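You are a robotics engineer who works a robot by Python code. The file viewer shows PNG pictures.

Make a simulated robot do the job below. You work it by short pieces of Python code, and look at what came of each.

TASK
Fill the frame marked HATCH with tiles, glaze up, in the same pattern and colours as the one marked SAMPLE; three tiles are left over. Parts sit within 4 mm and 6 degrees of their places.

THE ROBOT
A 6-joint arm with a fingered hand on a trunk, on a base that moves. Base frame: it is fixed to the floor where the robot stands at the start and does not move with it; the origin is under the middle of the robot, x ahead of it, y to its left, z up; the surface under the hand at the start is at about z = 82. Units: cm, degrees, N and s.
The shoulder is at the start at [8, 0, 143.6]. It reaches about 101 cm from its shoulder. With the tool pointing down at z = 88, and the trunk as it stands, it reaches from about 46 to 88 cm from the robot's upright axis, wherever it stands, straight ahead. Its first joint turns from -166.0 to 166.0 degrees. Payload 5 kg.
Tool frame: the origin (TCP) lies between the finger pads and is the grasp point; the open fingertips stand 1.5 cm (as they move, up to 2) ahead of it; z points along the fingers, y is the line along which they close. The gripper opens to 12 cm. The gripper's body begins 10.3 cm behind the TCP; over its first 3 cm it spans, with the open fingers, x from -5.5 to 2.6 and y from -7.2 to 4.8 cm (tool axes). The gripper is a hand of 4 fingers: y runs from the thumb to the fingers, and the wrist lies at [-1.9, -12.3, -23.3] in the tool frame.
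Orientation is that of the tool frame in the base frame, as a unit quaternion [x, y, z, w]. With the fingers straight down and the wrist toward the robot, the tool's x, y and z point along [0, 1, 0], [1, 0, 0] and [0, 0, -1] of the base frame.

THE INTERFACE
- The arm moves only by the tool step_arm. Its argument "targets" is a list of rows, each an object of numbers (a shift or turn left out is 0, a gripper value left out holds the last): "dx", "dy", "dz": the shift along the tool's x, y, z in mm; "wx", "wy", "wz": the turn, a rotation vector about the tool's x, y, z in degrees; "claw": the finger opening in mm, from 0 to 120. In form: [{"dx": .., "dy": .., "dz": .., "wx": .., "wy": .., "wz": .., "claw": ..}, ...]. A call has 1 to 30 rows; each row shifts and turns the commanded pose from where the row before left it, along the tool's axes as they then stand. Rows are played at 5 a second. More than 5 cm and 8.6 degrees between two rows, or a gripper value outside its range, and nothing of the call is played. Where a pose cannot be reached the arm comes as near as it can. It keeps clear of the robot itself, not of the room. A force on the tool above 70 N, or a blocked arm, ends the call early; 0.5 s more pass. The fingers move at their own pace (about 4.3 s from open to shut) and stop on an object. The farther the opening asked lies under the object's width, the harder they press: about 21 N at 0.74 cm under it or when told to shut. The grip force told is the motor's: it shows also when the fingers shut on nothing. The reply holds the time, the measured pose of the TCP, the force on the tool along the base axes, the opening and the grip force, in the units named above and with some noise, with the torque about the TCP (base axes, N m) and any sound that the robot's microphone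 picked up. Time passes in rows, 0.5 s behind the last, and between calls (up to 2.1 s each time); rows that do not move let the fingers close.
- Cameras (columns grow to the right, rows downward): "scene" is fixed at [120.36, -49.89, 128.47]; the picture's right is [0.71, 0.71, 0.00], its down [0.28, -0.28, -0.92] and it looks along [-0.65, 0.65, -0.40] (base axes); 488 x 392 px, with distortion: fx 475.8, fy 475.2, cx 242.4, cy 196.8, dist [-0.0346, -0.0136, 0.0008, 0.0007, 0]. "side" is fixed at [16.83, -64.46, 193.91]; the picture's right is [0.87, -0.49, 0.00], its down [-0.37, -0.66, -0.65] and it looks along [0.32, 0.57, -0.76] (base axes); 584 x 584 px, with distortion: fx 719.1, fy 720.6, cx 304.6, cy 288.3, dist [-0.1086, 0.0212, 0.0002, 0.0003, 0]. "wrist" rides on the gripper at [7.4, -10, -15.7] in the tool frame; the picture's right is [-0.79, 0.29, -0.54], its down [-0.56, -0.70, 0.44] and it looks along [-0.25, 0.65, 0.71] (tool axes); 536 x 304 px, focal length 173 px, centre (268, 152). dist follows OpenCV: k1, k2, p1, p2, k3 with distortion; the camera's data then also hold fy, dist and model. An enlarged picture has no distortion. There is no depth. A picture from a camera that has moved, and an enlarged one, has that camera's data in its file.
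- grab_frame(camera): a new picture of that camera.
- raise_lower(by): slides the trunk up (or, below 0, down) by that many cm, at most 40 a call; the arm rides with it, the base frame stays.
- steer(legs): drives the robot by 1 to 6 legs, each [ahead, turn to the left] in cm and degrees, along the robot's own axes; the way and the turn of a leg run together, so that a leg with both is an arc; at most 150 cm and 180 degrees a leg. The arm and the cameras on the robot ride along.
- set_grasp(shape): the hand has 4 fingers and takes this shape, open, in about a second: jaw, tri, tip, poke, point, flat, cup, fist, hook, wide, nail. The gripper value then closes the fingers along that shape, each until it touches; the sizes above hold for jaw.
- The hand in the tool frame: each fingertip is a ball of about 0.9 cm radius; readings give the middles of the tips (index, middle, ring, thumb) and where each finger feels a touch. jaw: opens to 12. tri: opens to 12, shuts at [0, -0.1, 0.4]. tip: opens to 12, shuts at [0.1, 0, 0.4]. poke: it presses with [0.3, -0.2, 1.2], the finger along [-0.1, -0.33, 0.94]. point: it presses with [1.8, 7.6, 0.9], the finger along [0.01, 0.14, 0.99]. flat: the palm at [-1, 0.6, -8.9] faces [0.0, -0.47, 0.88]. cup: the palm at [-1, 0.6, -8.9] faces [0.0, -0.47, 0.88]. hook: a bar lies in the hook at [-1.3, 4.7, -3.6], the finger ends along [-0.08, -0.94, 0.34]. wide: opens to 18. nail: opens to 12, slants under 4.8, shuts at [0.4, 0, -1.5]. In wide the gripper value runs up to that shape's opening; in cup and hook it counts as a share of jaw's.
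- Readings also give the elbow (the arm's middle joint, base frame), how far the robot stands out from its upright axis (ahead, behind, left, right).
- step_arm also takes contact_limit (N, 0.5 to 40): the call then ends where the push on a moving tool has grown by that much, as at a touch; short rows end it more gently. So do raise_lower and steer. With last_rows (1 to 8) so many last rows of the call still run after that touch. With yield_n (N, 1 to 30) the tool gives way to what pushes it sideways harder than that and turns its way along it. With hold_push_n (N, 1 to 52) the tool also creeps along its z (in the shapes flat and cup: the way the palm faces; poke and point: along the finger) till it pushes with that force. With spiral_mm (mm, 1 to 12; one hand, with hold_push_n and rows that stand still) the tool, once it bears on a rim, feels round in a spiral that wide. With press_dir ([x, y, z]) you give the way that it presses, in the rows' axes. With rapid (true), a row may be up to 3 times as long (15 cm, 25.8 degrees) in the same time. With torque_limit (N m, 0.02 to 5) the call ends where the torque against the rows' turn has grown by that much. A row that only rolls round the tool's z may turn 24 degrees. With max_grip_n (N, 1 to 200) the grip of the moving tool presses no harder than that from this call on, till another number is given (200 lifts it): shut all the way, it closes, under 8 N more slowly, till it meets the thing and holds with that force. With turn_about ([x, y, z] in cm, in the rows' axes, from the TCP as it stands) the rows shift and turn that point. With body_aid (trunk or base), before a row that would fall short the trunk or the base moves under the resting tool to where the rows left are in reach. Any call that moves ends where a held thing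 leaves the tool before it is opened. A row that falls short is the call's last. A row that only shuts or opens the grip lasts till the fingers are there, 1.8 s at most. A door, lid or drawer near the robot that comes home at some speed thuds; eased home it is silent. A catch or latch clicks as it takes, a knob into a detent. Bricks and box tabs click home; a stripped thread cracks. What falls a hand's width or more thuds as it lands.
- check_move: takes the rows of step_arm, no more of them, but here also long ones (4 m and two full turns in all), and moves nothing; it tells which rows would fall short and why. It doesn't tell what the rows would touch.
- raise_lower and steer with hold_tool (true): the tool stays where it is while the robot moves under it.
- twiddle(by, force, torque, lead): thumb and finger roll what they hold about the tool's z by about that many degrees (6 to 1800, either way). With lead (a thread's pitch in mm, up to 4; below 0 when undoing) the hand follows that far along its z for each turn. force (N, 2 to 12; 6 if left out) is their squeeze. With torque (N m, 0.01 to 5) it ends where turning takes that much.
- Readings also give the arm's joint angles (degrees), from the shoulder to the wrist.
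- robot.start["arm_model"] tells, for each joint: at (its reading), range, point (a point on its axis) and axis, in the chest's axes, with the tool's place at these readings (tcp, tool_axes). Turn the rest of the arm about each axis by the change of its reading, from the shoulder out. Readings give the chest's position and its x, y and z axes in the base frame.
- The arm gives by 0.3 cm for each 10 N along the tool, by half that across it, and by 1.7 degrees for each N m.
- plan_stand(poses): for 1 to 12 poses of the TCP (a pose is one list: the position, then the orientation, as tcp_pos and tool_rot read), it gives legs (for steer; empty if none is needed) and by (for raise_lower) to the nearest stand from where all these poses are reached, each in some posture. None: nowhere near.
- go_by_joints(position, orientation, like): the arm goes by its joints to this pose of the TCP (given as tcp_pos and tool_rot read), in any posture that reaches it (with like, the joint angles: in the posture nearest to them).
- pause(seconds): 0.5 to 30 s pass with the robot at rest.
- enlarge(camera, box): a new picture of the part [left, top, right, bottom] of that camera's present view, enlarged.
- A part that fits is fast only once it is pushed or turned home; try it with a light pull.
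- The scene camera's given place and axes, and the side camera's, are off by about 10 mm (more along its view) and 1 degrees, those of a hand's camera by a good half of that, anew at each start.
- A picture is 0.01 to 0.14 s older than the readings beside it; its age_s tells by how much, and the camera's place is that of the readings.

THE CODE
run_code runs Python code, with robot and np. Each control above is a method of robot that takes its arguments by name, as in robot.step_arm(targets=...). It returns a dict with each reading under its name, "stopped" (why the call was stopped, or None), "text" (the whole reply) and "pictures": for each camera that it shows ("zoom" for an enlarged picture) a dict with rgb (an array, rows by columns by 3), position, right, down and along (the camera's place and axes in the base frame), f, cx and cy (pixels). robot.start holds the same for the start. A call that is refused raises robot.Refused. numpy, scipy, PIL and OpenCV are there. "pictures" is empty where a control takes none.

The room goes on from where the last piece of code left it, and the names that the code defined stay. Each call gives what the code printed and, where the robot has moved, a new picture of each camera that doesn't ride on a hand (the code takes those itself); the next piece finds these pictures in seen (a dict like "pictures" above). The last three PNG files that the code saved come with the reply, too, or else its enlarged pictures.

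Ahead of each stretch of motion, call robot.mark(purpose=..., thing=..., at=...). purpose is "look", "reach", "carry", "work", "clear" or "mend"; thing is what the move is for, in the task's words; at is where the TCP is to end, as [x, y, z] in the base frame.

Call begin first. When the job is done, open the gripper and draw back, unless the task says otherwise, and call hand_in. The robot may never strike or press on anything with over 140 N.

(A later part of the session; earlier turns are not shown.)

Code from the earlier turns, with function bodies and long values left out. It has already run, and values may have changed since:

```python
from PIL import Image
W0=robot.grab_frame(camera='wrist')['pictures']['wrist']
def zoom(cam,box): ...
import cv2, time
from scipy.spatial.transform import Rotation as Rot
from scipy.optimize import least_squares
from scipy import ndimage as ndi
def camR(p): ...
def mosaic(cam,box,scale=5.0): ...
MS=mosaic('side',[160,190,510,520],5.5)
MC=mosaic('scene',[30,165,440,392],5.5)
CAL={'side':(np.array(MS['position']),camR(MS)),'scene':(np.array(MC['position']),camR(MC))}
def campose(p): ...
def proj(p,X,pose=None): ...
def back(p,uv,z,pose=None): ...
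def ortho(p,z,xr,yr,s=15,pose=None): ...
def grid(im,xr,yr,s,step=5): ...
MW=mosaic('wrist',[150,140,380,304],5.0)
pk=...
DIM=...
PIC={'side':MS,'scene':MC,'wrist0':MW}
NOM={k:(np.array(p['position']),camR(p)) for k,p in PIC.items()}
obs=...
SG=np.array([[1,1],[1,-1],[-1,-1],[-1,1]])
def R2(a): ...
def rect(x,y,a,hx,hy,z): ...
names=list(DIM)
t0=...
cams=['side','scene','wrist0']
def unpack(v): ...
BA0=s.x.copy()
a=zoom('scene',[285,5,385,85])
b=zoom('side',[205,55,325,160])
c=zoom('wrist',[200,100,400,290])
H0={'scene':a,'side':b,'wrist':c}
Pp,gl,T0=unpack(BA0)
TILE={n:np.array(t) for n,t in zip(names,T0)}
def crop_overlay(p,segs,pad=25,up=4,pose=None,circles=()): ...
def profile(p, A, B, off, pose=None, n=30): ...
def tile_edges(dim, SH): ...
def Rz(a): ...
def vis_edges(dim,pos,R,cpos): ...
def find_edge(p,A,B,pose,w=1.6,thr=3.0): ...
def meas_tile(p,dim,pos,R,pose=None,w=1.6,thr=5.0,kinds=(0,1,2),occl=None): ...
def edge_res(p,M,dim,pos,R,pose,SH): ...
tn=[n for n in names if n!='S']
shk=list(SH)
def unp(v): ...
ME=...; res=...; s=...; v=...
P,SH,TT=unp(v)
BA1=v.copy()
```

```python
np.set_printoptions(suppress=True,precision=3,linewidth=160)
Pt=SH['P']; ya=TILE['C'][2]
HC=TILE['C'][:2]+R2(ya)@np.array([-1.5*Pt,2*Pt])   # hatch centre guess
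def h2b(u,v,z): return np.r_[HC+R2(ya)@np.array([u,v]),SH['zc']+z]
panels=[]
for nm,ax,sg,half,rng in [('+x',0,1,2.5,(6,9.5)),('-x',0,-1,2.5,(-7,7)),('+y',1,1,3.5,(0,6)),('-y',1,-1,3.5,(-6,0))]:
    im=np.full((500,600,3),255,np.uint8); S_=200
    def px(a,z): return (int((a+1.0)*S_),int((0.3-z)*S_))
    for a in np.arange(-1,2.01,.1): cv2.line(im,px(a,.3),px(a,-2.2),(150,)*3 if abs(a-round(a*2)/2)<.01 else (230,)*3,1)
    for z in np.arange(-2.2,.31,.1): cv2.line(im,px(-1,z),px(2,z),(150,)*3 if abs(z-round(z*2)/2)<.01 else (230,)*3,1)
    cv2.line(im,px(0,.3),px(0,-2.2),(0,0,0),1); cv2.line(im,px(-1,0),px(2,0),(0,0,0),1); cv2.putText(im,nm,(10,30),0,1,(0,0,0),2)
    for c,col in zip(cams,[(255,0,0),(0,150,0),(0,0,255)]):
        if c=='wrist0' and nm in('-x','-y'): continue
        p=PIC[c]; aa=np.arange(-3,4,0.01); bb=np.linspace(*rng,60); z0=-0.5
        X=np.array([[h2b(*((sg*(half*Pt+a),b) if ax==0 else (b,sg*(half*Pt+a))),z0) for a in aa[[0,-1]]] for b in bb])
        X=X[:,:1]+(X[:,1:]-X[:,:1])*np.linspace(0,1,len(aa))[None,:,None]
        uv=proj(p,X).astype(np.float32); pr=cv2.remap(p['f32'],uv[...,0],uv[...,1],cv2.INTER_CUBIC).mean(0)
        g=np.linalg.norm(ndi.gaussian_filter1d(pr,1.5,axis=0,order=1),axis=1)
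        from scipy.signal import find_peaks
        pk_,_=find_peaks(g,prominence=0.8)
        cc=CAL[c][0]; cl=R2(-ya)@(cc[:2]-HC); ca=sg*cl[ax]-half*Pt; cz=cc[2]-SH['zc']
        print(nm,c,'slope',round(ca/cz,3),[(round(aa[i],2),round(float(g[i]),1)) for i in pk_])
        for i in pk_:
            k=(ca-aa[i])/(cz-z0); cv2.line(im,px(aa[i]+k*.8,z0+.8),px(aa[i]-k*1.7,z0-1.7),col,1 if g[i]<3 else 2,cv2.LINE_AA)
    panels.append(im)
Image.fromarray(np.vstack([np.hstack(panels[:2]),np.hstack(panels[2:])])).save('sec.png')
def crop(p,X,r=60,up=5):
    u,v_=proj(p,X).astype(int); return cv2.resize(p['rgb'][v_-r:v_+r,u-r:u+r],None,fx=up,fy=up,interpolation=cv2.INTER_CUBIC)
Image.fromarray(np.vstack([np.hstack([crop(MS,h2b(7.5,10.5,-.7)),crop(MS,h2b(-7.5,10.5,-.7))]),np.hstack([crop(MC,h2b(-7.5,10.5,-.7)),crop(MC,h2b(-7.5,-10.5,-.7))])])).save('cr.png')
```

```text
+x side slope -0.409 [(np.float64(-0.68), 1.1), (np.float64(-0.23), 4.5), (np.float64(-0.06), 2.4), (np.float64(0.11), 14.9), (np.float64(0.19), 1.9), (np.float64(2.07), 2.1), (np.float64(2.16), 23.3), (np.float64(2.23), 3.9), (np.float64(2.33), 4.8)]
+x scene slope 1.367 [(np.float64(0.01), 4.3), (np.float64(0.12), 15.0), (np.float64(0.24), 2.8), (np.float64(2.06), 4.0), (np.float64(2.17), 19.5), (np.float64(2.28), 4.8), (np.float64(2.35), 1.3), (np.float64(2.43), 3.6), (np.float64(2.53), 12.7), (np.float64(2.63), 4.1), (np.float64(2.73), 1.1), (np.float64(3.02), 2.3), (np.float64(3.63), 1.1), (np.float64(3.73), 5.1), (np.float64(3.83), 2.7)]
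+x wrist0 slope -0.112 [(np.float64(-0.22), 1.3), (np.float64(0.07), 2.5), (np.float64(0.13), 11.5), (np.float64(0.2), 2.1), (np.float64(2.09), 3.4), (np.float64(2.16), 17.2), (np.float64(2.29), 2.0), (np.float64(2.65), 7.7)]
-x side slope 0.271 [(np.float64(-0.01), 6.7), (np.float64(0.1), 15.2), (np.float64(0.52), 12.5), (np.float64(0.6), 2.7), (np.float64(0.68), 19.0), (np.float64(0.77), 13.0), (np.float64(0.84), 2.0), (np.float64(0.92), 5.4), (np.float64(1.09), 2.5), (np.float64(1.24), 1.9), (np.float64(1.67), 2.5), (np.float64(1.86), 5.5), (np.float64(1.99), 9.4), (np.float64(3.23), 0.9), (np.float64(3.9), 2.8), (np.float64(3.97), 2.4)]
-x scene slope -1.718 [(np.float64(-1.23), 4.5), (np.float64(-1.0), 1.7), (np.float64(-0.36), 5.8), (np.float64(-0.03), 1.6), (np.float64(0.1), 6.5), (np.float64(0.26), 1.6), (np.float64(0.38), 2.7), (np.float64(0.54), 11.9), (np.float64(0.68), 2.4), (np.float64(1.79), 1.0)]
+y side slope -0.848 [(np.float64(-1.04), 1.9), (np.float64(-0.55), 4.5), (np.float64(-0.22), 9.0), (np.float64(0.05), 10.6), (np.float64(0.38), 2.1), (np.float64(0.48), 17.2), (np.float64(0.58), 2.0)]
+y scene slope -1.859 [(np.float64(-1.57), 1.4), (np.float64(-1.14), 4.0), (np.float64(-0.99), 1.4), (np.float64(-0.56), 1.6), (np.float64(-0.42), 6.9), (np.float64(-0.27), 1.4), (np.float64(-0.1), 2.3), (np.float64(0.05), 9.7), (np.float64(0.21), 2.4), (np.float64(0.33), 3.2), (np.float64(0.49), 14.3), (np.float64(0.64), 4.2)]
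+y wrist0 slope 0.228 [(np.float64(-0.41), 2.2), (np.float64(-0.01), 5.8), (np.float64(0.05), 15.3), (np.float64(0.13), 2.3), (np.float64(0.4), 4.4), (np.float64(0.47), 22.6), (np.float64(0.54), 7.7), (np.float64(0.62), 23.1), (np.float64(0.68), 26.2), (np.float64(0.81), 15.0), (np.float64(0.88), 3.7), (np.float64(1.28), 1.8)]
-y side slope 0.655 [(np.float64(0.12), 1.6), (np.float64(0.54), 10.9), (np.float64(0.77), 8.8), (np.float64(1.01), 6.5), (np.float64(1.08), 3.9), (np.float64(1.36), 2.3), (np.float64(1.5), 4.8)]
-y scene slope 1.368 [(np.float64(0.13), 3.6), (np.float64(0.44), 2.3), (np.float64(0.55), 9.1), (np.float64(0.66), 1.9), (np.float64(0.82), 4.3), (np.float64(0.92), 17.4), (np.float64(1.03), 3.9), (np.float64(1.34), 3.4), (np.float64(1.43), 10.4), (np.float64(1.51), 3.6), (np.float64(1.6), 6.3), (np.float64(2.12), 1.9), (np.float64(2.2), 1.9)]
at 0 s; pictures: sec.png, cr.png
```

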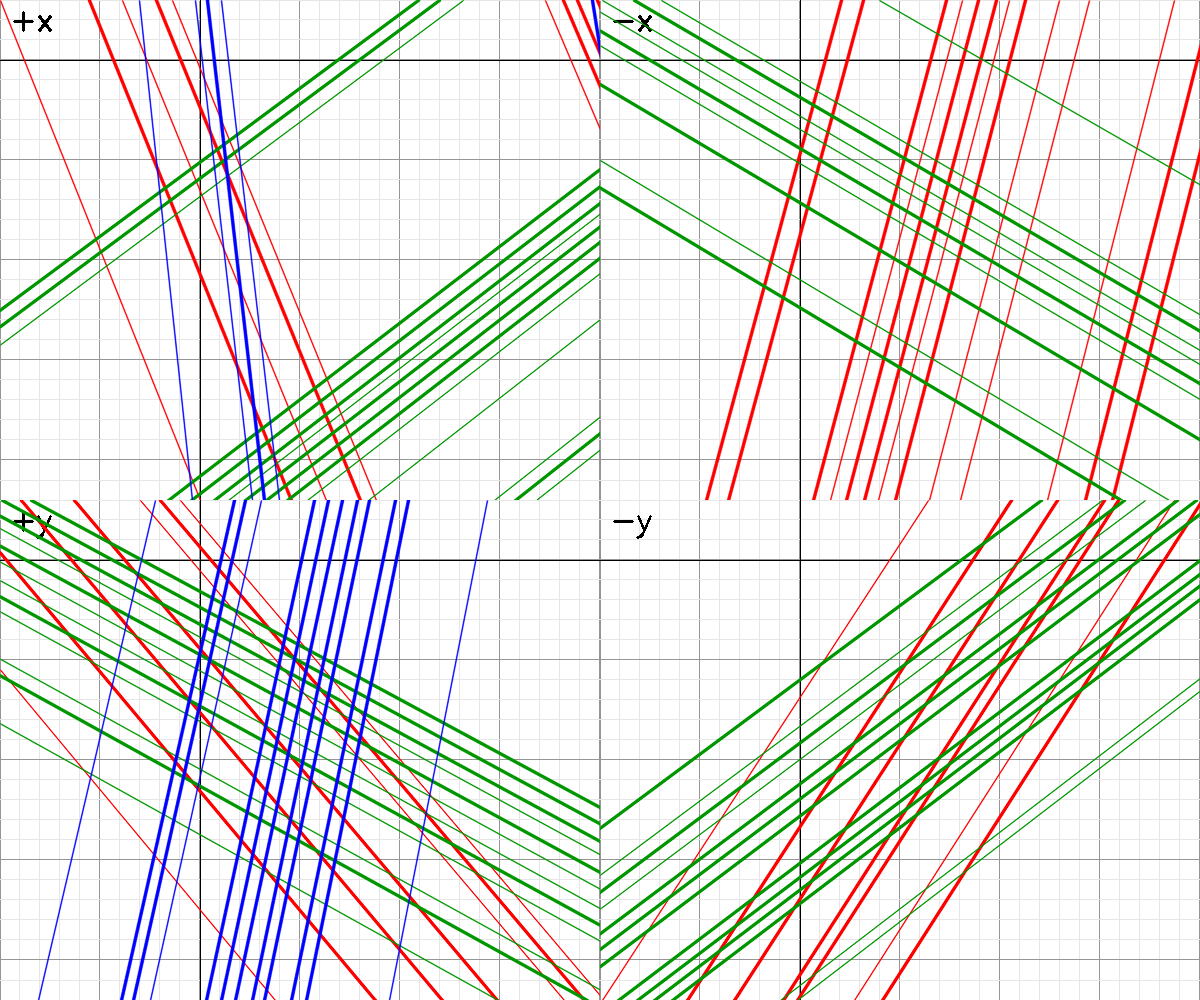

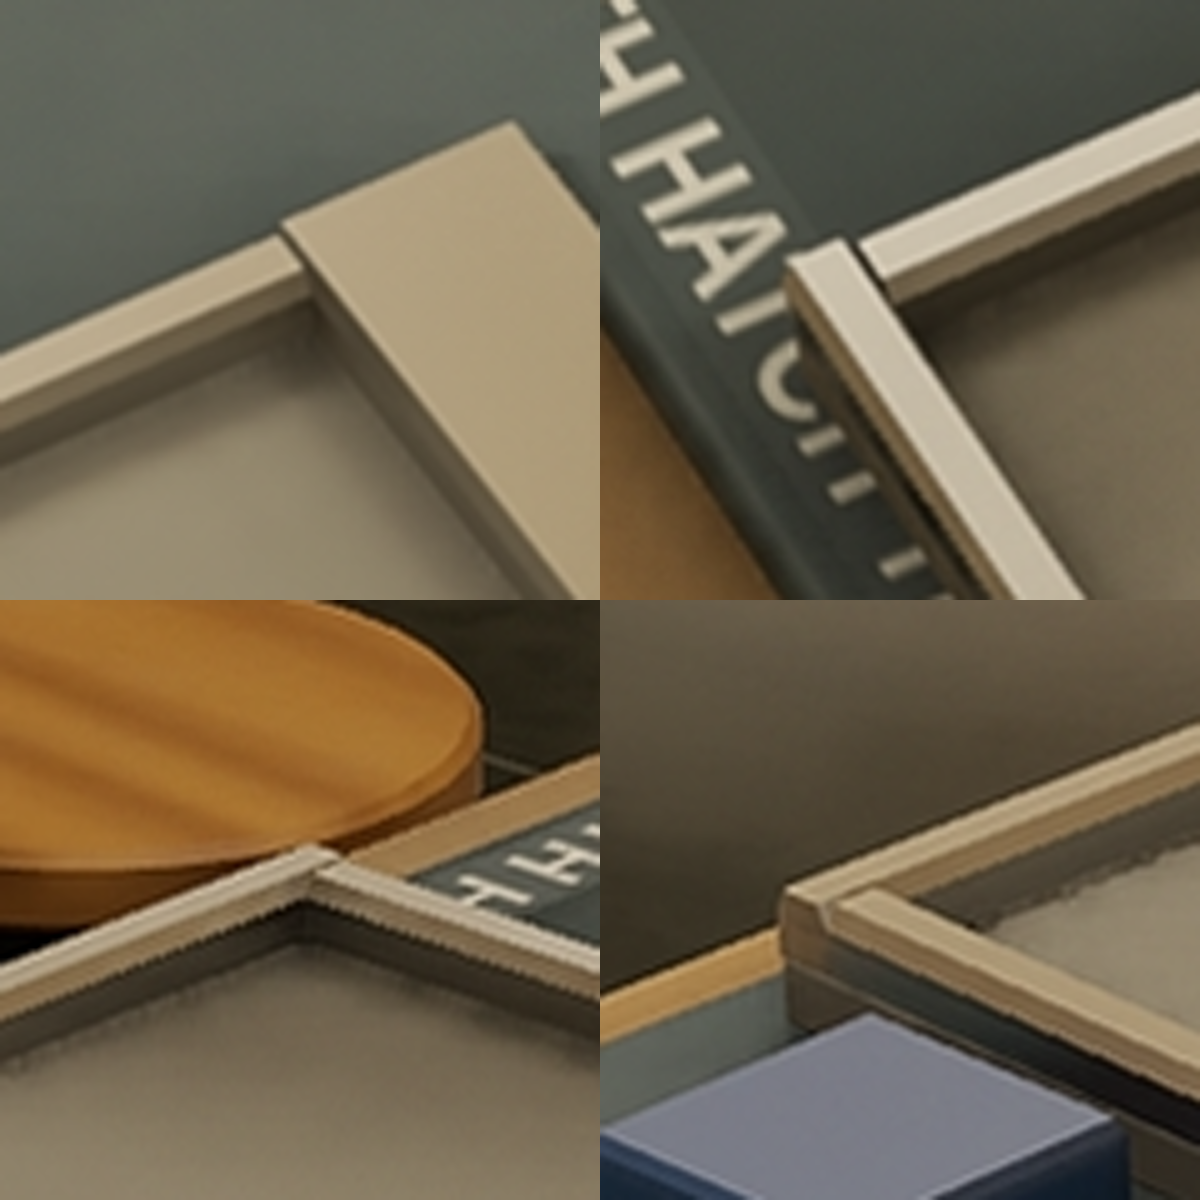

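```python
AM=robot.start['arm_model']; Q0=np.array(AM['at']); LIM=np.array(AM['range'])
CH=np.array(robot.start['chest position'])
def fk(q,dz=0):
    R=np.eye(3); t=np.zeros(3); pts=[]
    for i in range(7):
        p=np.array(AM['point'][i]); pts.append(R@p+t+CH+[0,0,dz])
        if i==2: continue
        a=np.array(AM['axis'][i]); Ri=Rot.from_rotvec(a/np.linalg.norm(a)*np.radians(q[i]-Q0[i])).as_matrix()
        t=t+R@(p-Ri@p); R=R@Ri
    return R@np.array(AM['tcp'])+t+CH+[0,0,dz],R@np.array(AM['tool_axes']).T,np.array(pts)
RD=np.array([[0,1,0],[1,0,0],[0,0,-1.]])
def Rpsi(psi): return Rz(psi)@RD
JI=[0,1,3,4,5,6]
def ik(p,R,q0=None,dz=0):
    q0=Q0.copy() if q0 is None else np.array(q0,float)
    def f(x):
        q=q0.copy(); q[JI]=x; a,b,_=fk(q,dz)
        return np.r_[a-p,Rot.from_matrix(b@R.T).as_rotvec()*30]
    s=least_squares(f,q0[JI],method='lm'); q=q0.copy(); q[JI]=s.x
    return q,np.linalg.norm(s.fun),min((q-LIM[:,0])[JI].min(),(LIM[:,1]-q)[JI].min())
CELL=dict(T=(0,.5),B=(.5,2.5),C=(.5,5),b=(1.5,0),k=(1,1),D=(3,1.5),y=(2,3),G=(2.5,4.5),K=(2.5,6),Y=(3.5,0),v=(3.5,3),m=(4,4),h=(4,5.5))
def target(n):
    i,j=CELL[n]; return h2b((2-i)*Pt,(3-j)*Pt,0)
def rel_row(p0,R0,p1,R1):
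    d=R0.T@(p1-p0)*10; w=np.degrees(Rot.from_matrix(R0.T@R1).as_rotvec())
    return dict(dx=float(d[0]),dy=float(d[1]),dz=float(d[2]),wx=float(w[0]),wy=float(w[1]),wz=float(w[2]))
p0=np.array(robot.start['tcp_pos']); R0=Rot.from_quat(robot.start['tool_rot']).as_matrix()
for n in ['T','y','K','Y','v','m','h']:
    for psi in(-88.5,1.5,91.5):
        p=target(n)+[0,0,.4]; q,e,mg=ik(p,Rpsi(psi))
        r=robot.check_move(targets=[rel_row(p0,R0,p,Rpsi(psi))])
        print(n,psi,p.round(1),q.round(0),round(e,2),round(mg),'elbow',fk(q)[2][3].round(0),r['text'][:200].replace('\n',' '))
for n,ps in dict(bA=[-16,74,-106],y=[28,-62,118],K=[85,-95],T=[2,92,-88],D=[69,-21],kA=[16],kB=[34,-56],bC=[3]).items():
    for psi in ps:
        p=np.r_[TILE[n][:2],84.6]; q,e,mg=ik(p,Rpsi(psi))
        r=robot.check_move(targets=[rel_row(p0,R0,p,Rpsi(psi))])
        print('pick',n,psi,q.round(0),round(e,2),round(mg),r['text'][:200].replace('\n',' '))
```

```text
5.3], [51.8, 12.2, 85.1]]
K -88.5 [50.5  9.9 85.3] [ -29.   12.    0.   92.  -37. -117.  104.] 0.0 -2 elbow [ 18.   6. 104.] would fall short: row 1 (row 1: joint 5 at its end (1 is at the shoulder); short by 6.9 cm and 16.0 degrees; the last pose is in reach with the trunk moved by 5.0 cm; with body_aid the robot looks for
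K 1.5 [50.5  9.9 85.3] [-14.  -9.   0. 115.  -8. -70.  13.] 0.0 32 elbow [  6.  -1. 103.] every row is in reach fingertips at the last pose, as now bent (base frame): [[57.1, 10.9, 84.9], [57.2, 8.7, 84.8], [57.3, 6.5, 85.3], [43.4, 9.8, 85.1]]
K 91.5 [50.5  9.9 85.3] [   3.   10.    0.   94.   38. -104.  -85.] 0.0 11 elbow [ 19.  -1. 104.] every row is in reach fingertips at the last pose, as now bent (base frame): [[49.3, 16.7, 84.9], [51.5, 16.9, 84.8], [53.7, 17.0, 85.3], [50.5, 3.1, 85.1]]
Y -88.5 [47.  28.  85.3] [ -48.   24.    0.   73.  -30. -122.  126.] 0.0 -7 elbow [ 22.  15. 108.] would fall short: row 1 (row 1: joint 5 at its end (1 is at the shoulder); short by 14.1 cm and 38.0 degrees; the last pose is in reach with the trunk moved by 5.0 cm; with body_aid the robot looks fo
Y 1.5 [47.  28.  85.3] [-44.  -1.   0. 107. -24. -78.  41.] 0.0 37 elbow [ 10.   2. 103.] every row is in reach fingertips at the last pose, as now bent (base frame): [[53.6, 29.0, 84.9], [53.8, 26.8, 84.8], [53.8, 24.6, 85.3], [39.9, 27.9, 85.1]]
Y 91.5 [47.  28.  85.3] [-21.   9.   0.  95.  35. -90. -66.] 0.0 25 elbow [ 18.   4. 104.] every row is in reach fingertips at the last pose, as now bent (base frame): [[45.9, 34.8, 84.9], [48.1, 35.0, 84.8], [50.2, 35.1, 85.3], [47.0, 21.2, 85.1]]
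v -88.5 [47.2 18.9 85.3] [ -40.   15.    0.   87.  -34. -122.  115.] 0.0 -7 elbow [ 19.   9. 105.] would fall short: row 1 (row 1: joint 5 at its end (1 is at the shoulder); short by 14.8 cm and 37.0 degrees; the last pose is in reach with the trunk moved by 5.0 cm; with body_aid the robot looks fo
v 1.5 [47.2 18.9 85.3] [-32.  -8.   0. 115. -18. -74.  30.] 0.0 32 elbow [  6.  -1. 103.] every row is in reach fingertips at the last pose, as now bent (base frame): [[53.8, 20.0, 84.9], [54.0, 17.8, 84.8], [54.0, 15.6, 85.3], [40.1, 18.8, 85.1]]
v 91.5 [47.2 18.9 85.3] [ -9.   6.   0.  99.  37. -97. -75.] 0.0 18 elbow [ 16.   1. 103.] every row is in reach fingertips at the last pose, as now bent (base frame): [[46.1, 25.8, 84.9], [48.3, 25.9, 84.8], [50.5, 26.0, 85.3], [47.2, 12.1, 85.1]]
m -88.5 [45.8 15.8 85.3] [ -38.   11.    0.   93.  -35. -123.  112.] 0.0 -8 elbow [ 17.   7. 104.] would fall short: row 1 (row 1: joint 5 at its end (1 is at the shoulder); short by 15.8 cm and 38.0 degrees; the last pose is in reach with the trunk moved by 10.0 cm; with body_aid the robot looks f
m 1.5 [45.8 15.8 85.3] [-28. -12.   0. 118. -16. -73.  27.] 0.0 29 elbow [  4.  -2. 103.] every row is in reach fingertips at the last pose, as now bent (base frame): [[52.4, 16.9, 84.9], [52.5, 14.7, 84.8], [52.6, 12.5, 85.3], [38.7, 15.7, 85.1]]
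m 91.5 [45.8 15.8 85.3] [  -5.    4.    0.  102.   38. -100.  -78.] 0.0 15 elbow [ 14.   1. 103.] every row is in reach fingertips at the last pose, as now bent (base frame): [[44.6, 22.7, 84.9], [46.8, 22.8, 84.8], [49.0, 22.9, 85.3], [45.8, 9.0, 85.1]]
h -88.5 [45.9 11.3 85.3] [ -33.    7.    0.   98.  -36. -121.  107.] 0.0 -6 elbow [ 15.   5. 104.] would fall short: row 1 (row 1: joint 5 at its end (1 is at the shoulder); short by 15.6 cm and 35.0 degrees; the last pose is in reach with the trunk moved by 5.0 cm; with body_aid the robot looks fo
h 1.5 [45.9 11.3 85.3] [-19. -15.   0. 120. -11. -70.  18.] 0.0 27 elbow [  2.  -2. 103.] every row is in reach fingertips at the last pose, as now bent (base frame): [[52.5, 12.3, 84.9], [52.6, 10.1, 84.8], [52.7, 7.9, 85.3], [38.8, 11.2, 85.1]]
h 91.5 [45.9 11.3 85.3] [   1.    4.    0.  102.   38. -104.  -83.] 0.0 11 elbow [ 14.  -0. 103.] every row is in reach fingertips at the last pose, as now bent (base frame): [[44.7, 18.2, 84.9], [46.9, 18.3, 84.8], [49.1, 18.4, 85.3], [45.9, 4.5, 85.1]]
pick bA -16 [-32.  57.   0.  12. -37. -45.  68.] 4.3 10 would fall short: row 1 (row 1: the arm is stretched; short by 5.4 cm and 2.0 degrees; the last pose is in reach with the trunk moved by -15.0 cm; with body_aid the robot looks for a place from which 
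pick bA 74 [-20.  58.   0.  12.  38. -46. -74.] 6.93 10 would fall short: row 1 (row 1: the arm is stretched; short by 7.0 cm and 15.0 degrees; no clear posture reaches the last pose from here; it does with the base 10.0 cm ahead and 0.0 to the left and th
pick bA -106 [-33.  62.   0.  12. -23. -83. 141.] 15.96 10 would fall short: row 1 (row 1: the arm is stretched; short by 15.7 cm and 49.0 degrees; no clear posture reaches the last pose from here; with body_aid the robot looks for a place from which the rows
pick y 28 [-28.  41.   0.  43.  -0. -47.   1.] 0.0 41 every row is in reach fingertips at the last pose, as now bent (base frame): [[78.7, 41.4, 84.2], [79.9, 39.5, 84.1], [80.9, 37.5, 84.6], [67.0, 34.2, 84.4]]
pick y -62 [-39.  58.   0.  12. -37. -74. 111.] 6.04 10 would fall short: row 1 (row 1: the arm is stretched; short by 6.9 cm and 14.0 degrees; the last pose is in reach with the trunk moved by -30.0 cm; with body_aid the robot looks for a place from which
pick y 118 [ -21.   59.    0.   12.   37.  -69. -109.] 8.07 10 would fall short: row 1 (row 1: the arm is stretched; short by 7.1 cm and 27.0 degrees; no clear posture reaches the last pose from here; it does with the base 10.0 cm ahead and 0.0 to the left and th
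pick K 85 [ -9.  45.   0.  34.  38. -73. -85.] 0.0 32 every row is in reach fingertips at the last pose, as now bent (base frame): [[70.4, 29.5, 84.2], [72.6, 29.4, 84.1], [74.8, 29.2, 84.6], [70.0, 15.8, 84.4]]
pick K -95 [-29.  58.   0.  12. -30. -88. 130.] 3.44 10 would fall short: row 1 (row 1: the arm is stretched; short by 4.4 cm and 13.0 degrees; the last pose is in reach with the trunk moved by -15.0 cm; with body_aid the robot looks for a place from which
pick T 2 [  2.  37.   0.  51.   3. -51.  -5.] 0.0 49 every row is in reach fingertips at the last pose, as now bent (base frame): [[88.0, 1.3, 84.2], [88.2, -0.9, 84.1], [88.3, -3.1, 84.6], [74.4, 0.0, 84.4]]
pick T 92 [   8.   59.    0.   12.   37.  -72. -111.] 7.32 10 would fall short: row 1 (row 1: the arm is stretched; short by 9.0 cm and 18.0 degrees; no clear posture reaches the last pose from here; it does with the base 10.0 cm ahead and 0.0 to the left and th
pick T -88 [-10.  58.   0.  12. -37. -73. 109.] 4.25 10 would fall short: row 1 (row 1: the arm is stretched; short by 6.3 cm and 12.0 degrees; the last pose is in reach with the trunk moved by -15.0 cm; with body_aid the robot looks for a place from which
pick D 69 [  1.  31.   0.  60.  35. -79. -73.] 0.0 36 every row is in reach fingertips at the last pose, as now bent (base frame): [[70.7, 18.2, 84.2], [72.8, 17.5, 84.1], [74.9, 16.7, 84.6], [66.5, 5.1, 84.4]]
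pick D -21 [-16.  19.   0.  80. -23. -70.  39.] 0.0 45 every row is in reach fingertips at the last pose, as now bent (base frame): [[75.6, 9.8, 84.2], [74.9, 7.7, 84.1], [74.2, 5.7, 84.6], [62.6, 14.0, 84.4]]
pick kA 16 [-11.  39.   0.  46.   4. -49.  -7.] 0.0 44 every row is in reach fingertips at the last pose, as now bent (base frame): [[86.7, 19.3, 84.2], [87.4, 17.2, 84.1], [88.0, 15.1, 84.6], [73.7, 14.8, 84.4]]
pick kB 34 [ 17.  -3.   0. 108.  28. -81. -49.] 0.0 34 every row is in reach fingertips at the last pose, as now bent (base frame): [[56.0, 2.8, 84.2], [57.3, 1.0, 84.1], [58.6, -0.8, 84.6], [45.1, -5.5, 84.4]]
pick kB -56 [-12.  -3.   0. 109. -34. -90.  63.] 0.0 25 every row is in reach fingertips at the last pose, as now bent (base frame): [[55.3, -6.9, 84.2], [53.5, -8.2, 84.1], [51.7, -9.4, 84.6], [47.0, 4.0, 84.4]]
pick bC 3 [-17.  40.   0.  45. -11. -49.  19.] 0.0 43 every row is in reach fingertips at the last pose, as now bent (base frame): [[86.5, 22.5, 84.2], [86.7, 20.4, 84.1], [86.8, 18.2, 84.6], [72.9, 21.0, 84.4]]
at 0 s; pictures: scene, side
```

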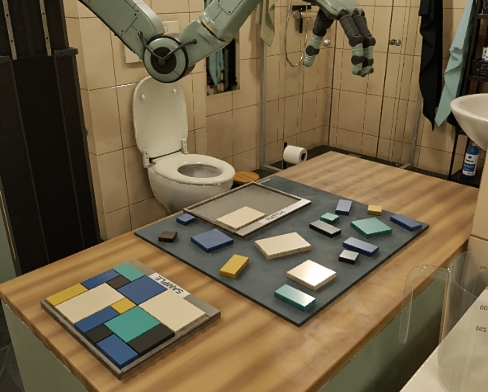

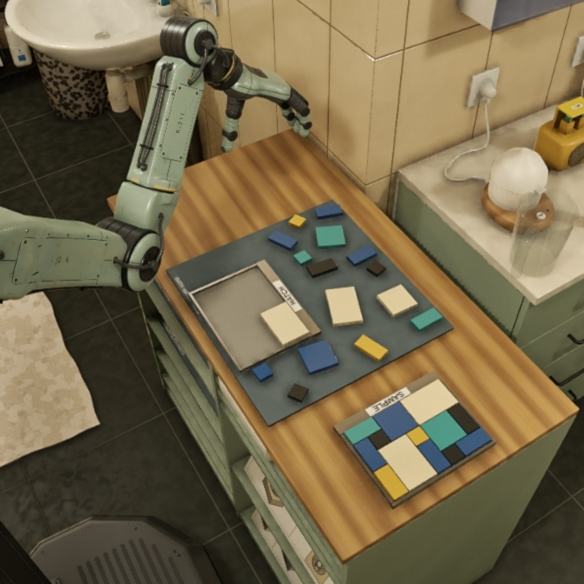

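```python
PLAN=[('bA','b',-16.2,1.45),('kA','k',15.9,1.45),('T','T',2.4,91.45),('B','B',-7.6,1.45),('y','y',28,91.45),('bB','v',26.9,91.45),('Y','Y',20.5,91.45),('D','D',68.8,1.45),('bC','h',3.4,91.45),('kB','m',34.5,1.45),('K','K',84.9,91.45),('G','G',-24,1.45)]
for tilt in (0,-10):
  Rt=Rot.from_euler('y',tilt,degrees=True).as_matrix()
  for dz in (0,-8,-12,-15,-18):
    o=[]
    for s_,t_,a,b in PLAN:
        q,e,mg=ik(np.r_[TILE[s_][:2],84.6],Rpsi(a)@Rt,dz=dz); q1,e1,mg1=ik(np.r_[TILE[s_][:2],90],Rpsi(a)@Rt,dz=dz)
        q2,e2,mg2=ik(target(t_)+[0,0,.4],Rpsi(b)@Rt,dz=dz);q3,e3,mg3=ik(target(t_)+[0,0,5],Rpsi(b)@Rt,dz=dz)
        o.append('%s:%s/%d(e%d,%d)'%(t_,'X' if max(e,e1)>.01 else int(min(mg,mg1)),min(mg2,mg3),fk(q2,dz)[2][3][0],fk(q2,dz)[2][3][2]))
    print(tilt,dz,' '.join(o))
```

```text
0 0 b:X/32(e14,103) k:44/34(e14,103) T:48/21(e26,107) B:35/35(e13,103) y:41/12(e20,104) v:48/11(e16,103) Y:39/18(e17,103) D:28/31(e9,102) h:42/5(e14,103) m:25/22(e3,102) K:32/5(e18,104) G:18/27(e6,102)
0 -8 b:X/20(e15,95) k:43/21(e16,95) T:42/11(e27,100) B:23/22(e15,95) y:44/3(e22,97) v:36/1(e18,95) Y:27/8(e19,96) D:18/18(e11,94) h:43/-4(e16,95) m:13/12(e5,94) K:21/-4(e20,96) G:35/17(e9,94)
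0 -12 b:X/14(e17,92) k:38/15(e17,92) T:37/6(e28,96) B:16/16(e17,92) y:39/-1(e23,93) v:31/-3(e19,92) Y:21/3(e20,93) D:14/11(e12,91) h:38/-9(e18,91) m:6/8(e7,90) K:17/-8(e22,93) G:30/13(e11,90)
0 -15 b:22/9(e18,89) k:34/10(e18,89) T:33/3(e29,94) B:11/11(e18,89) y:35/-4(e24,91) v:27/-6(e21,89) Y:17/0(e22,90) D:10/6(e14,88) h:34/-13(e19,89) m:2/5(e9,87) K:13/-11(e23,90) G:26/8(e12,87)
0 -18 b:30/5(e19,87) k:30/6(e20,87) T:29/0(e30,92) B:6/6(e20,87) y:31/-8(e26,89) v:23/-10(e22,87) Y:13/-3(e23,88) D:7/1(e15,85) h:30/-16(e21,86) m:-2/0(e11,84) K:11/-14(e25,88) G:23/2(e14,85)
-10 0 b:X/27(e15,104) k:45/29(e15,103) T:49/26(e23,105) B:34/31(e15,103) y:40/19(e16,103) v:48/18(e12,102) Y:42/25(e14,103) D:33/26(e11,102) h:36/12(e10,102) m:26/25(e5,102) K:35/11(e14,103) G:X/29(e8,102)
-10 -8 b:X/16(e17,96) k:44/18(e17,96) T:42/16(e24,98) B:21/19(e16,96) y:44/8(e18,96) v:36/7(e14,95) Y:30/14(e16,95) D:22/14(e12,95) h:42/1(e12,94) m:17/15(e7,94) K:25/1(e17,95) G:24/17(e10,94)
-10 -12 b:X/11(e18,93) k:38/12(e18,92) T:37/11(e25,95) B:15/13(e18,92) y:39/3(e20,92) v:31/2(e16,91) Y:24/8(e17,92) D:18/8(e14,91) h:37/-3(e14,91) m:12/8(e9,90) K:20/-3(e18,92) G:28/11(e12,90)
-10 -15 b:X/7(e19,90) k:34/8(e19,90) T:33/8(e26,92) B:10/9(e19,90) y:35/0(e21,90) v:27/-1(e17,88) Y:19/4(e19,89) D:14/3(e15,88) h:33/-7(e16,88) m:6/3(e11,87) K:17/-6(e20,89) G:25/6(e13,88)
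-10 -18 b:X/3(e20,88) k:31/4(e20,88) T:29/4(e28,90) B:5/5(e21,87) y:31/-3(e23,87) v:23/-5(e19,86) Y:15/0(e20,87) D:11/0(e16,86) h:29/-11(e18,85) m:1/-2(e13,85) K:14/-10(e22,87) G:22/0(e15,85)
at 0 s; pictures: none, as the robot has not moved
```

```python
def Ry(a): return Rot.from_euler('y',a,degrees=True).as_matrix()
def Rx(a): return Rot.from_euler('x',a,degrees=True).as_matrix()
for psi,tl in [(73.8,-20),(73.8,-25),(73.8,-30),(73.8,-35),(-16.2,15),(-16.2,20),(-16.2,25)]:
    q,e,mg=ik(np.r_[TILE['bA'][:2],84.6],Rpsi(psi)@Ry(tl)); print(psi,tl,q.round(0),round(e,2),round(mg), robot.check_move(targets=[rel_row(p0,R0,np.r_[TILE['bA'][:2],84.6],Rpsi(psi)@Ry(tl))])['text'][:100])
for i in range(2):
    r=robot.grab_frame(camera='wrist'); print(r.keys()); print(r['text'])
```

```text
73.8 -20 [-23.  56.   0.  12.  32. -32. -79.] 2.63 10 would fall short: row 1 (row 1: the arm is stretched; short by 3.0 cm and 6.0 degrees; the last pose
73.8 -25 [-24.  55.   0.  12.  30. -28. -80.] 1.75 10 would fall short: row 1 (row 1: the arm is stretched; short by 2.0 cm and 4.0 degrees; the last pose
73.8 -30 [-25.  55.   0.  12.  28. -23. -81.] 0.97 10 would fall short: row 1 (row 1: the arm is stretched; short by 1.0 cm and 2.0 degrees; the last pose
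73.8 -35 [-26.  54.   0.  12.  26. -18. -81.] 0.33 10 every row is in reach
fingertips at the last pose, as now bent (base frame): [[82.3, 43.4, 83.8], [8
-16.2 15 [-29.  55.   0.  12. -30. -33.  70.] 1.61 10 would fall short: row 1 (row 1: the arm is stretched; short by 1.9 cm and 1.0 degrees; the last pose
-16.2 20 [-28.  55.   0.  12. -27. -29.  70.] 0.91 10 would fall short: row 1 (row 1: the arm is stretched; short by 1.0 cm and 1.0 degrees; the last pose
-16.2 25 [-27.  54.   0.  12. -23. -24.  69.] 0.35 10 every row is in reach
fingertips at the last pose, as now bent (base frame): [[87.6, 35.7, 84.6], [8
dict_keys(['stopped', 'text', 'taken', 'pictures'])
taken
dict_keys(['stopped', 'text', 'taken', 'pictures'])
taken
at 0 s; pictures: scene, side
```

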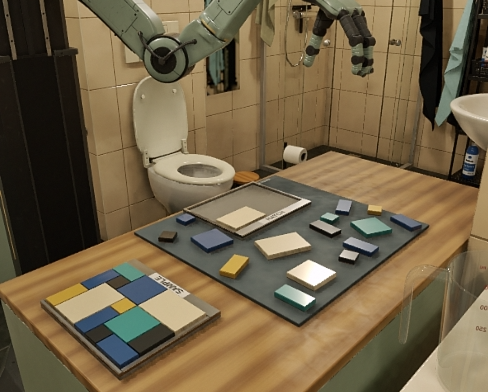

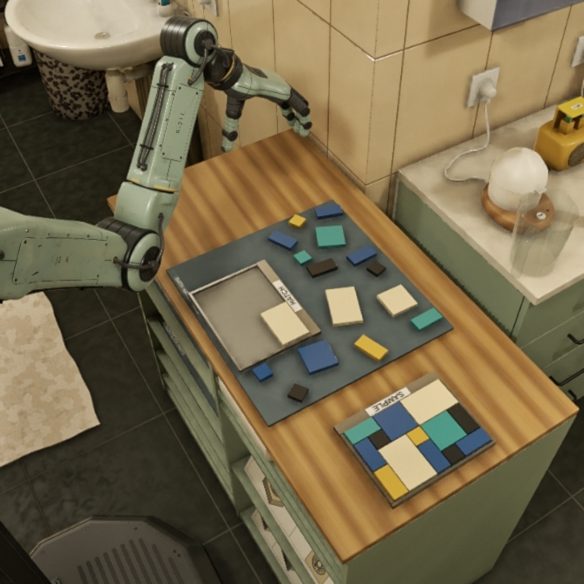

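```python
RT0=np.array(robot.start['chest axes']).T@np.array(AM['tool_axes']).T; U,_,Vt=np.linalg.svd(RT0); RT0=U@Vt
XR=RT0.T@camR(W0); XP=RT0.T@(np.array(W0['position'])-np.array([63.6,32.58,113.8]))
print(XP)
def toolpose(p):
    R=camR(p)@XR.T; return np.array(p['position'])-R@XP,R
LOG=[robot.start]
def show(r):
    LOG.append(r); print(r['text'])
def where():
    return toolpose(robot.grab_frame(camera='wrist')['pictures']['wrist'])
HE=np.r_[RT0.T@BA1[12:15],RT0.T@BA1[15:18]]     # hand-eye correction in tool axes
def wristpose(tp,he):
    p,R=tp; return p+R@(XP+he[:3]),R@Rot.from_rotvec(np.radians(he[3:])).as_matrix()@XR
def campose(p):
    if p['cam'] in('side','scene'): return CAL[p['cam']]
    return wristpose(toolpose(p),HE)
def rawpix(cam,X):
    b=robot.start['pictures'][cam]
    c,R=CAL[cam] if cam!='wrist' else wristpose(where(),HE)
    Y=(np.atleast_2d(X)-c)@R; x=Y[:,:2]/Y[:,2:]
    if 'dist' in b:
        r2=(x**2).sum(1,keepdims=True); x=x*(1+b['dist'][0]*r2+b['dist'][1]*r2**2)
    return x*[b['f'],b.get('fy',b['f'])]+[b['cx'],b['cy']]
def shot(cam,X,pad=8,maxs=6.0):
    b=robot.start['pictures'][cam]; H,W=b['rgb'].shape[:2]
    uv=rawpix(cam,X); lo=np.maximum(uv.min(0)-pad,0); hi=np.minimum(uv.max(0)+pad,[W,H]); c=(lo+hi)/2
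    s=min(maxs,W/max(hi[0]-lo[0],1),H/max(hi[1]-lo[1],1)); w,h=int(W/s),int(H/s)
    x0=int(np.clip(c[0]-w/2,0,W-w)); y0=int(np.clip(c[1]-h/2,0,H-h))
    p=zoom(cam,[x0,y0,x0+w,y0+h]); p['cam']=cam; return p
def tips_base(r=None,tp=None):
    r=r or LOG[-1]; p,R=tp or where(); return np.array(r['fingertips'])@R.T+p
tb=tips_base()
SN0=dict(tp=where(),r=robot.start,pics=[shot(c,tb[i:i+1],pad=12) for c in('side','scene','wrist') for i in(1,3)])
robot.mark(purpose='reach',thing='blue oblong tile',at=[81.0,36.7,84.6])
show(robot.set_grasp(shape='tip'))
tb=tips_base()
SN1=dict(tp=where(),r=LOG[-1],pics=[shot(c,tb[i:i+1],pad=12) for c in('side','scene','wrist') for i in(0,3)])
show(robot.raise_lower(by=-15))
tb=tips_base()
SN2=dict(tp=where(),r=LOG[-1],pics=[shot(c,tb[i:i+1],pad=12) for c in('side','scene','wrist') for i in(0,3)])
for S_ in(SN0,SN1,SN2): print(S_['tp'][0],np.degrees(Rot.from_matrix(S_['tp'][1]@RD.T).as_rotvec()))
for c in('side','scene','wrist'):
    p=shot(c,tb,pad=30 if c!='wrist' else 100); im=Image.fromarray(p['rgb']); im.resize((im.width*2,im.height*2),Image.LANCZOS).save(c+'.png')
```

```text
[  7.424 -10.011 -15.708]
clock: 0.9
tcp_pos: [63.74, 32.54, 113.8]
tool_rot: [0.707, 0.708, 0.0, 0.0]
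wrist_force: [0.1, -0.3, -0.1]
ft_torque: [-0.03, -0.03, -0.01]
width: 11.59
gripper_force: 0.1
shape: tip
fingertips: [[0.04, 6.38, 0.49], [-1.23, -0.38, -5.04], [-3.24, -0.82, -6.29], [-0.01, -6.97, 0.25]]
joint angles: [-35.3, 37.8, 0.0, 101.7, -21.3, -106.7, 23.1]
elbow: [30.79, 16.21, 113.51]
trunk travel left (down, up): [-71.5, 12.5]
robot x, y, heading: [-0.15, 0.08, -0.1]
stands out: [71.2, 29.6, 41.7, 33.8]
chest position: [-0.03, -0.04, 143.53]
chest axes: [[1.0, 0.0, 0.0], [0.0, 1.0, -0.0001], [0.0, 0.0001, 1.0]]
clock: 3.3
tcp_pos: [63.56, 32.53, 98.83]
tool_rot: [0.707, 0.708, 0.0, 0.0]
wrist_force: [-0.9, -0.1, 0.4]
ft_torque: [-0.01, -0.04, 0.0]
width: 11.59
gripper_force: 0.0
shape: tip
fingertips: [[0.04, 6.38, 0.49], [-1.23, -0.38, -5.5], [-3.32, -0.73, -6.51], [-0.01, -6.97, 0.25]]
joint angles: [-35.3, 37.8, 0.0, 101.6, -21.3, -106.7, 23.1]
elbow: [30.82, 16.34, 98.91]
trunk travel left (down, up): [-56.5, 27.5]
robot x, y, heading: [-0.15, 0.08, -0.1]
stands out: [71.2, 29.6, 41.7, 33.8]
chest position: [-0.0, 0.11, 128.75]
chest axes: [[1.0, 0.0, 0.0002], [0.0, 1.0, 0.0], [-0.0002, 0.0, 1.0]]
[ 63.6   32.58 113.8 ] [0.011 0.006 0.006]
[ 63.593  32.584 113.815] [ 0.005 -0.016 -0.02 ]
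[63.586 32.554 98.901] [ 0.145  0.013 -0.007]
at 3 s; pictures: scene, side, side.png, scene.png, wrist.png
```

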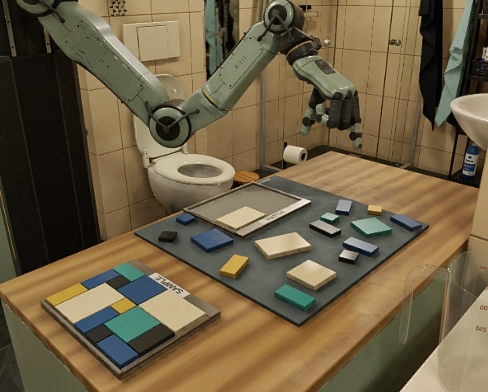

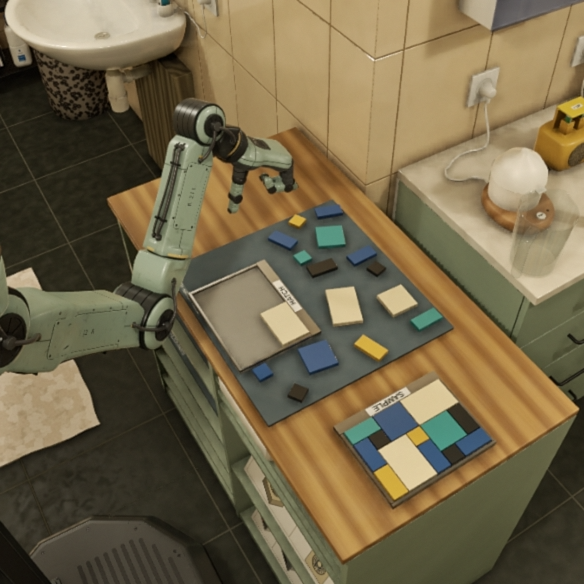

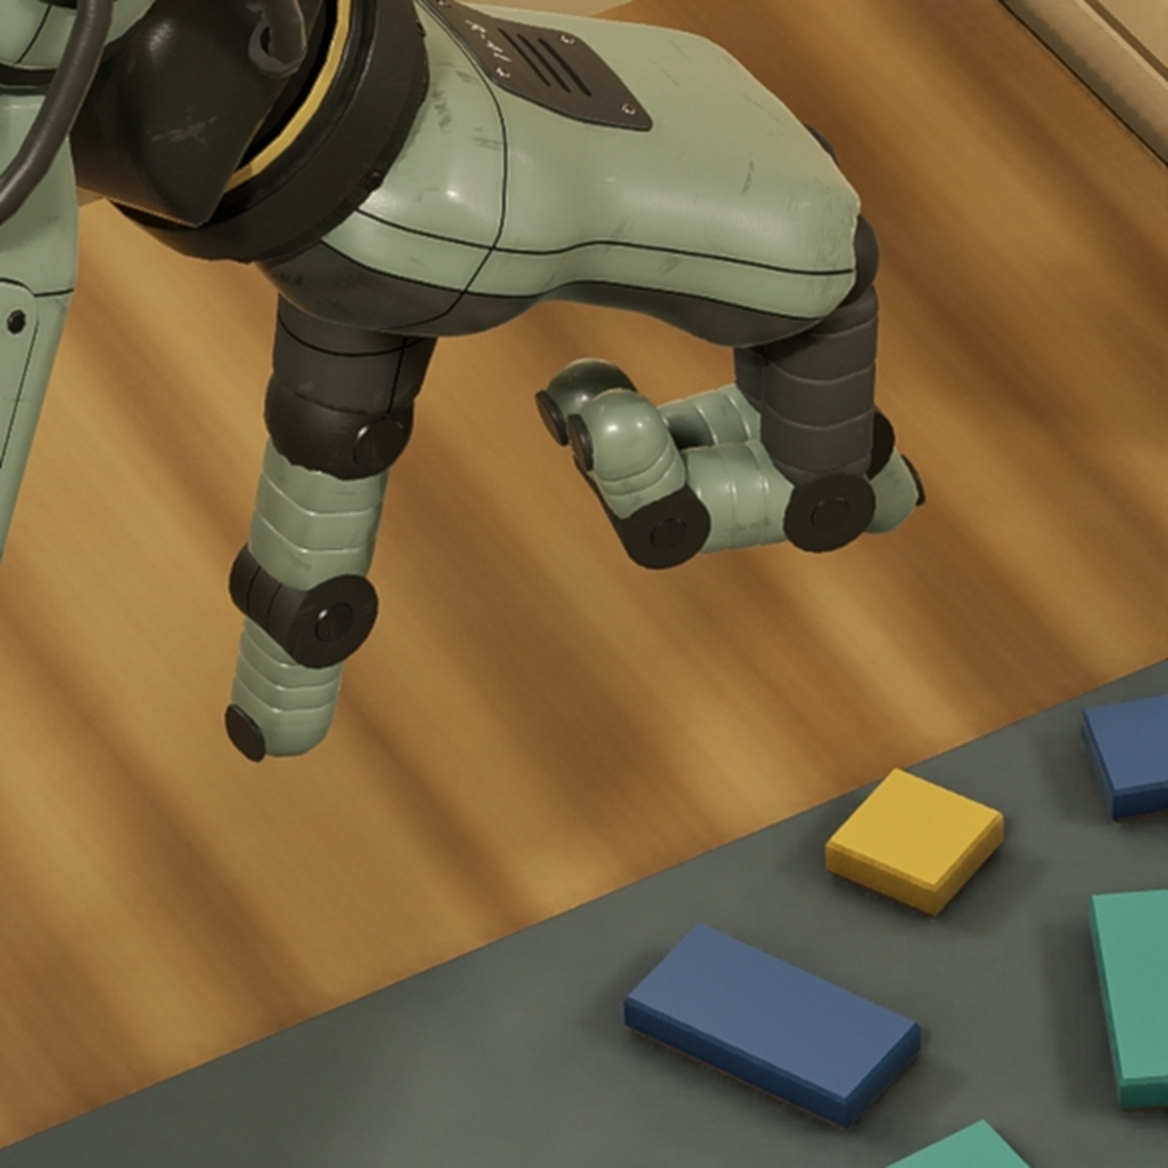

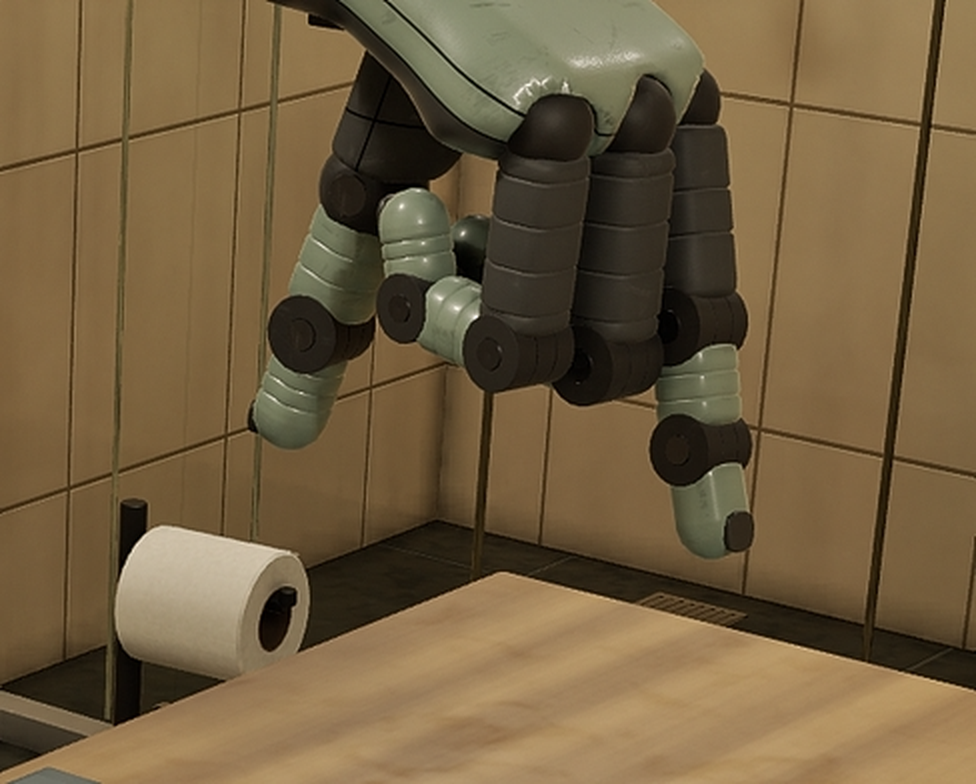

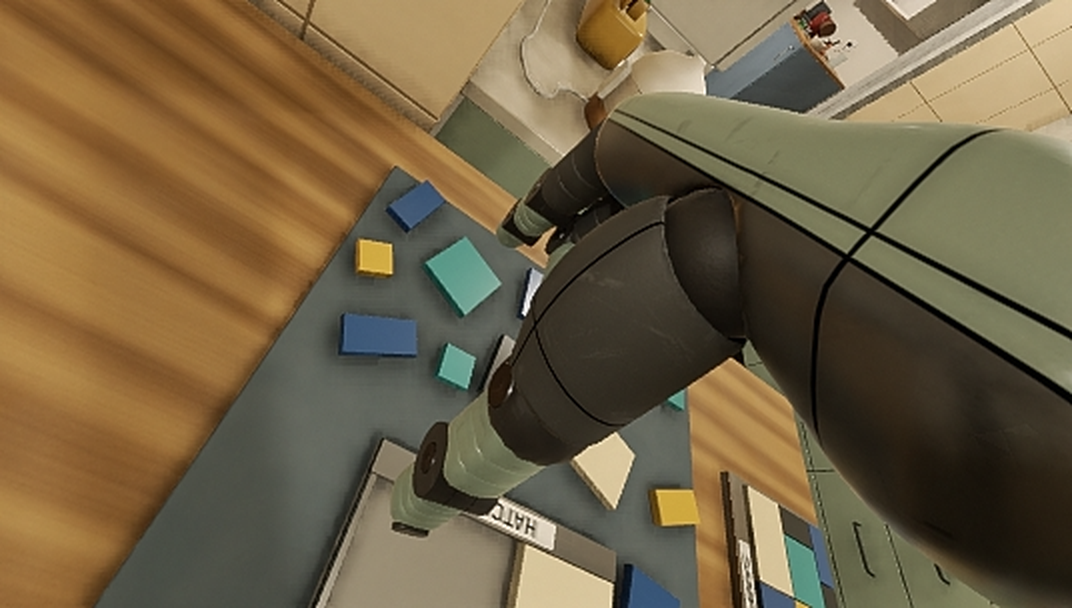

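```python
def ptp(tp=None):
    p,R=tp or where(); y=R[:,1]; psi=np.degrees(np.arctan2(y[1],y[0]))
    print('tool',p.round(3),'psi %.2f'%psi,'lean',np.degrees(Rot.from_matrix(Rpsi(psi).T@R).as_rotvec()).round(2))
ptp(); ptp()
tb=tips_base()
SN2=dict(tp=where(),r=LOG[-1],pics=[shot(c,tb[i:i+1],pad=12) for c in('side','scene','wrist') for i in(0,3)])
MW['cam']='wrist'
MW2=mosaic('wrist',[170,130,380,304],5.0); MW2['cam']='wrist'
def ballview(S_,ids):
    row=[]
    for p,i in zip(S_['pics'],ids*3):
        X=tips_base(S_['r'],S_['tp'])[i]; uv=proj(p,X); c,R=campose(p); rr=p['f']*0.9/((X-c)@R[:,2]); s=45/rr
        im=cv2.warpAffine(p['rgb'],np.array([[s,0,100-s*uv[0]],[0,s,100-s*uv[1]]]),(200,200),flags=cv2.INTER_CUBIC)
        for q in (proj(p,ball_ring(X,0.9,c,np.arange(0,360,10)))-uv)*s+100: cv2.circle(im,(int(round(q[0])),int(round(q[1]))),1,(255,0,0),-1)
        row.append(im)
    return np.hstack(row)
def ball_ring(X,r,c,ang,down=np.array([0,0,-1.])):
    d=X-c; L=np.linalg.norm(d); d=d/L; a=down-d*(down@d); a/=np.linalg.norm(a); b=np.cross(d,a); t=np.radians(ang)[:,None]
    return X+(np.cos(t)*a+np.sin(t)*b)*r*L/np.sqrt(L*L-r*r)
Image.fromarray(np.vstack([ballview(SN0,[1,3]),ballview(SN1,[0,3]),ballview(SN2,[0,3])])).save('balls.png')
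```

```text
tool [63.586 32.554 98.901] psi -0.01 lean [0.01 0.14 0.  ]
tool [63.586 32.554 98.901] psi -0.01 lean [0.01 0.14 0.  ]
at 3 s; pictures: balls.png
```

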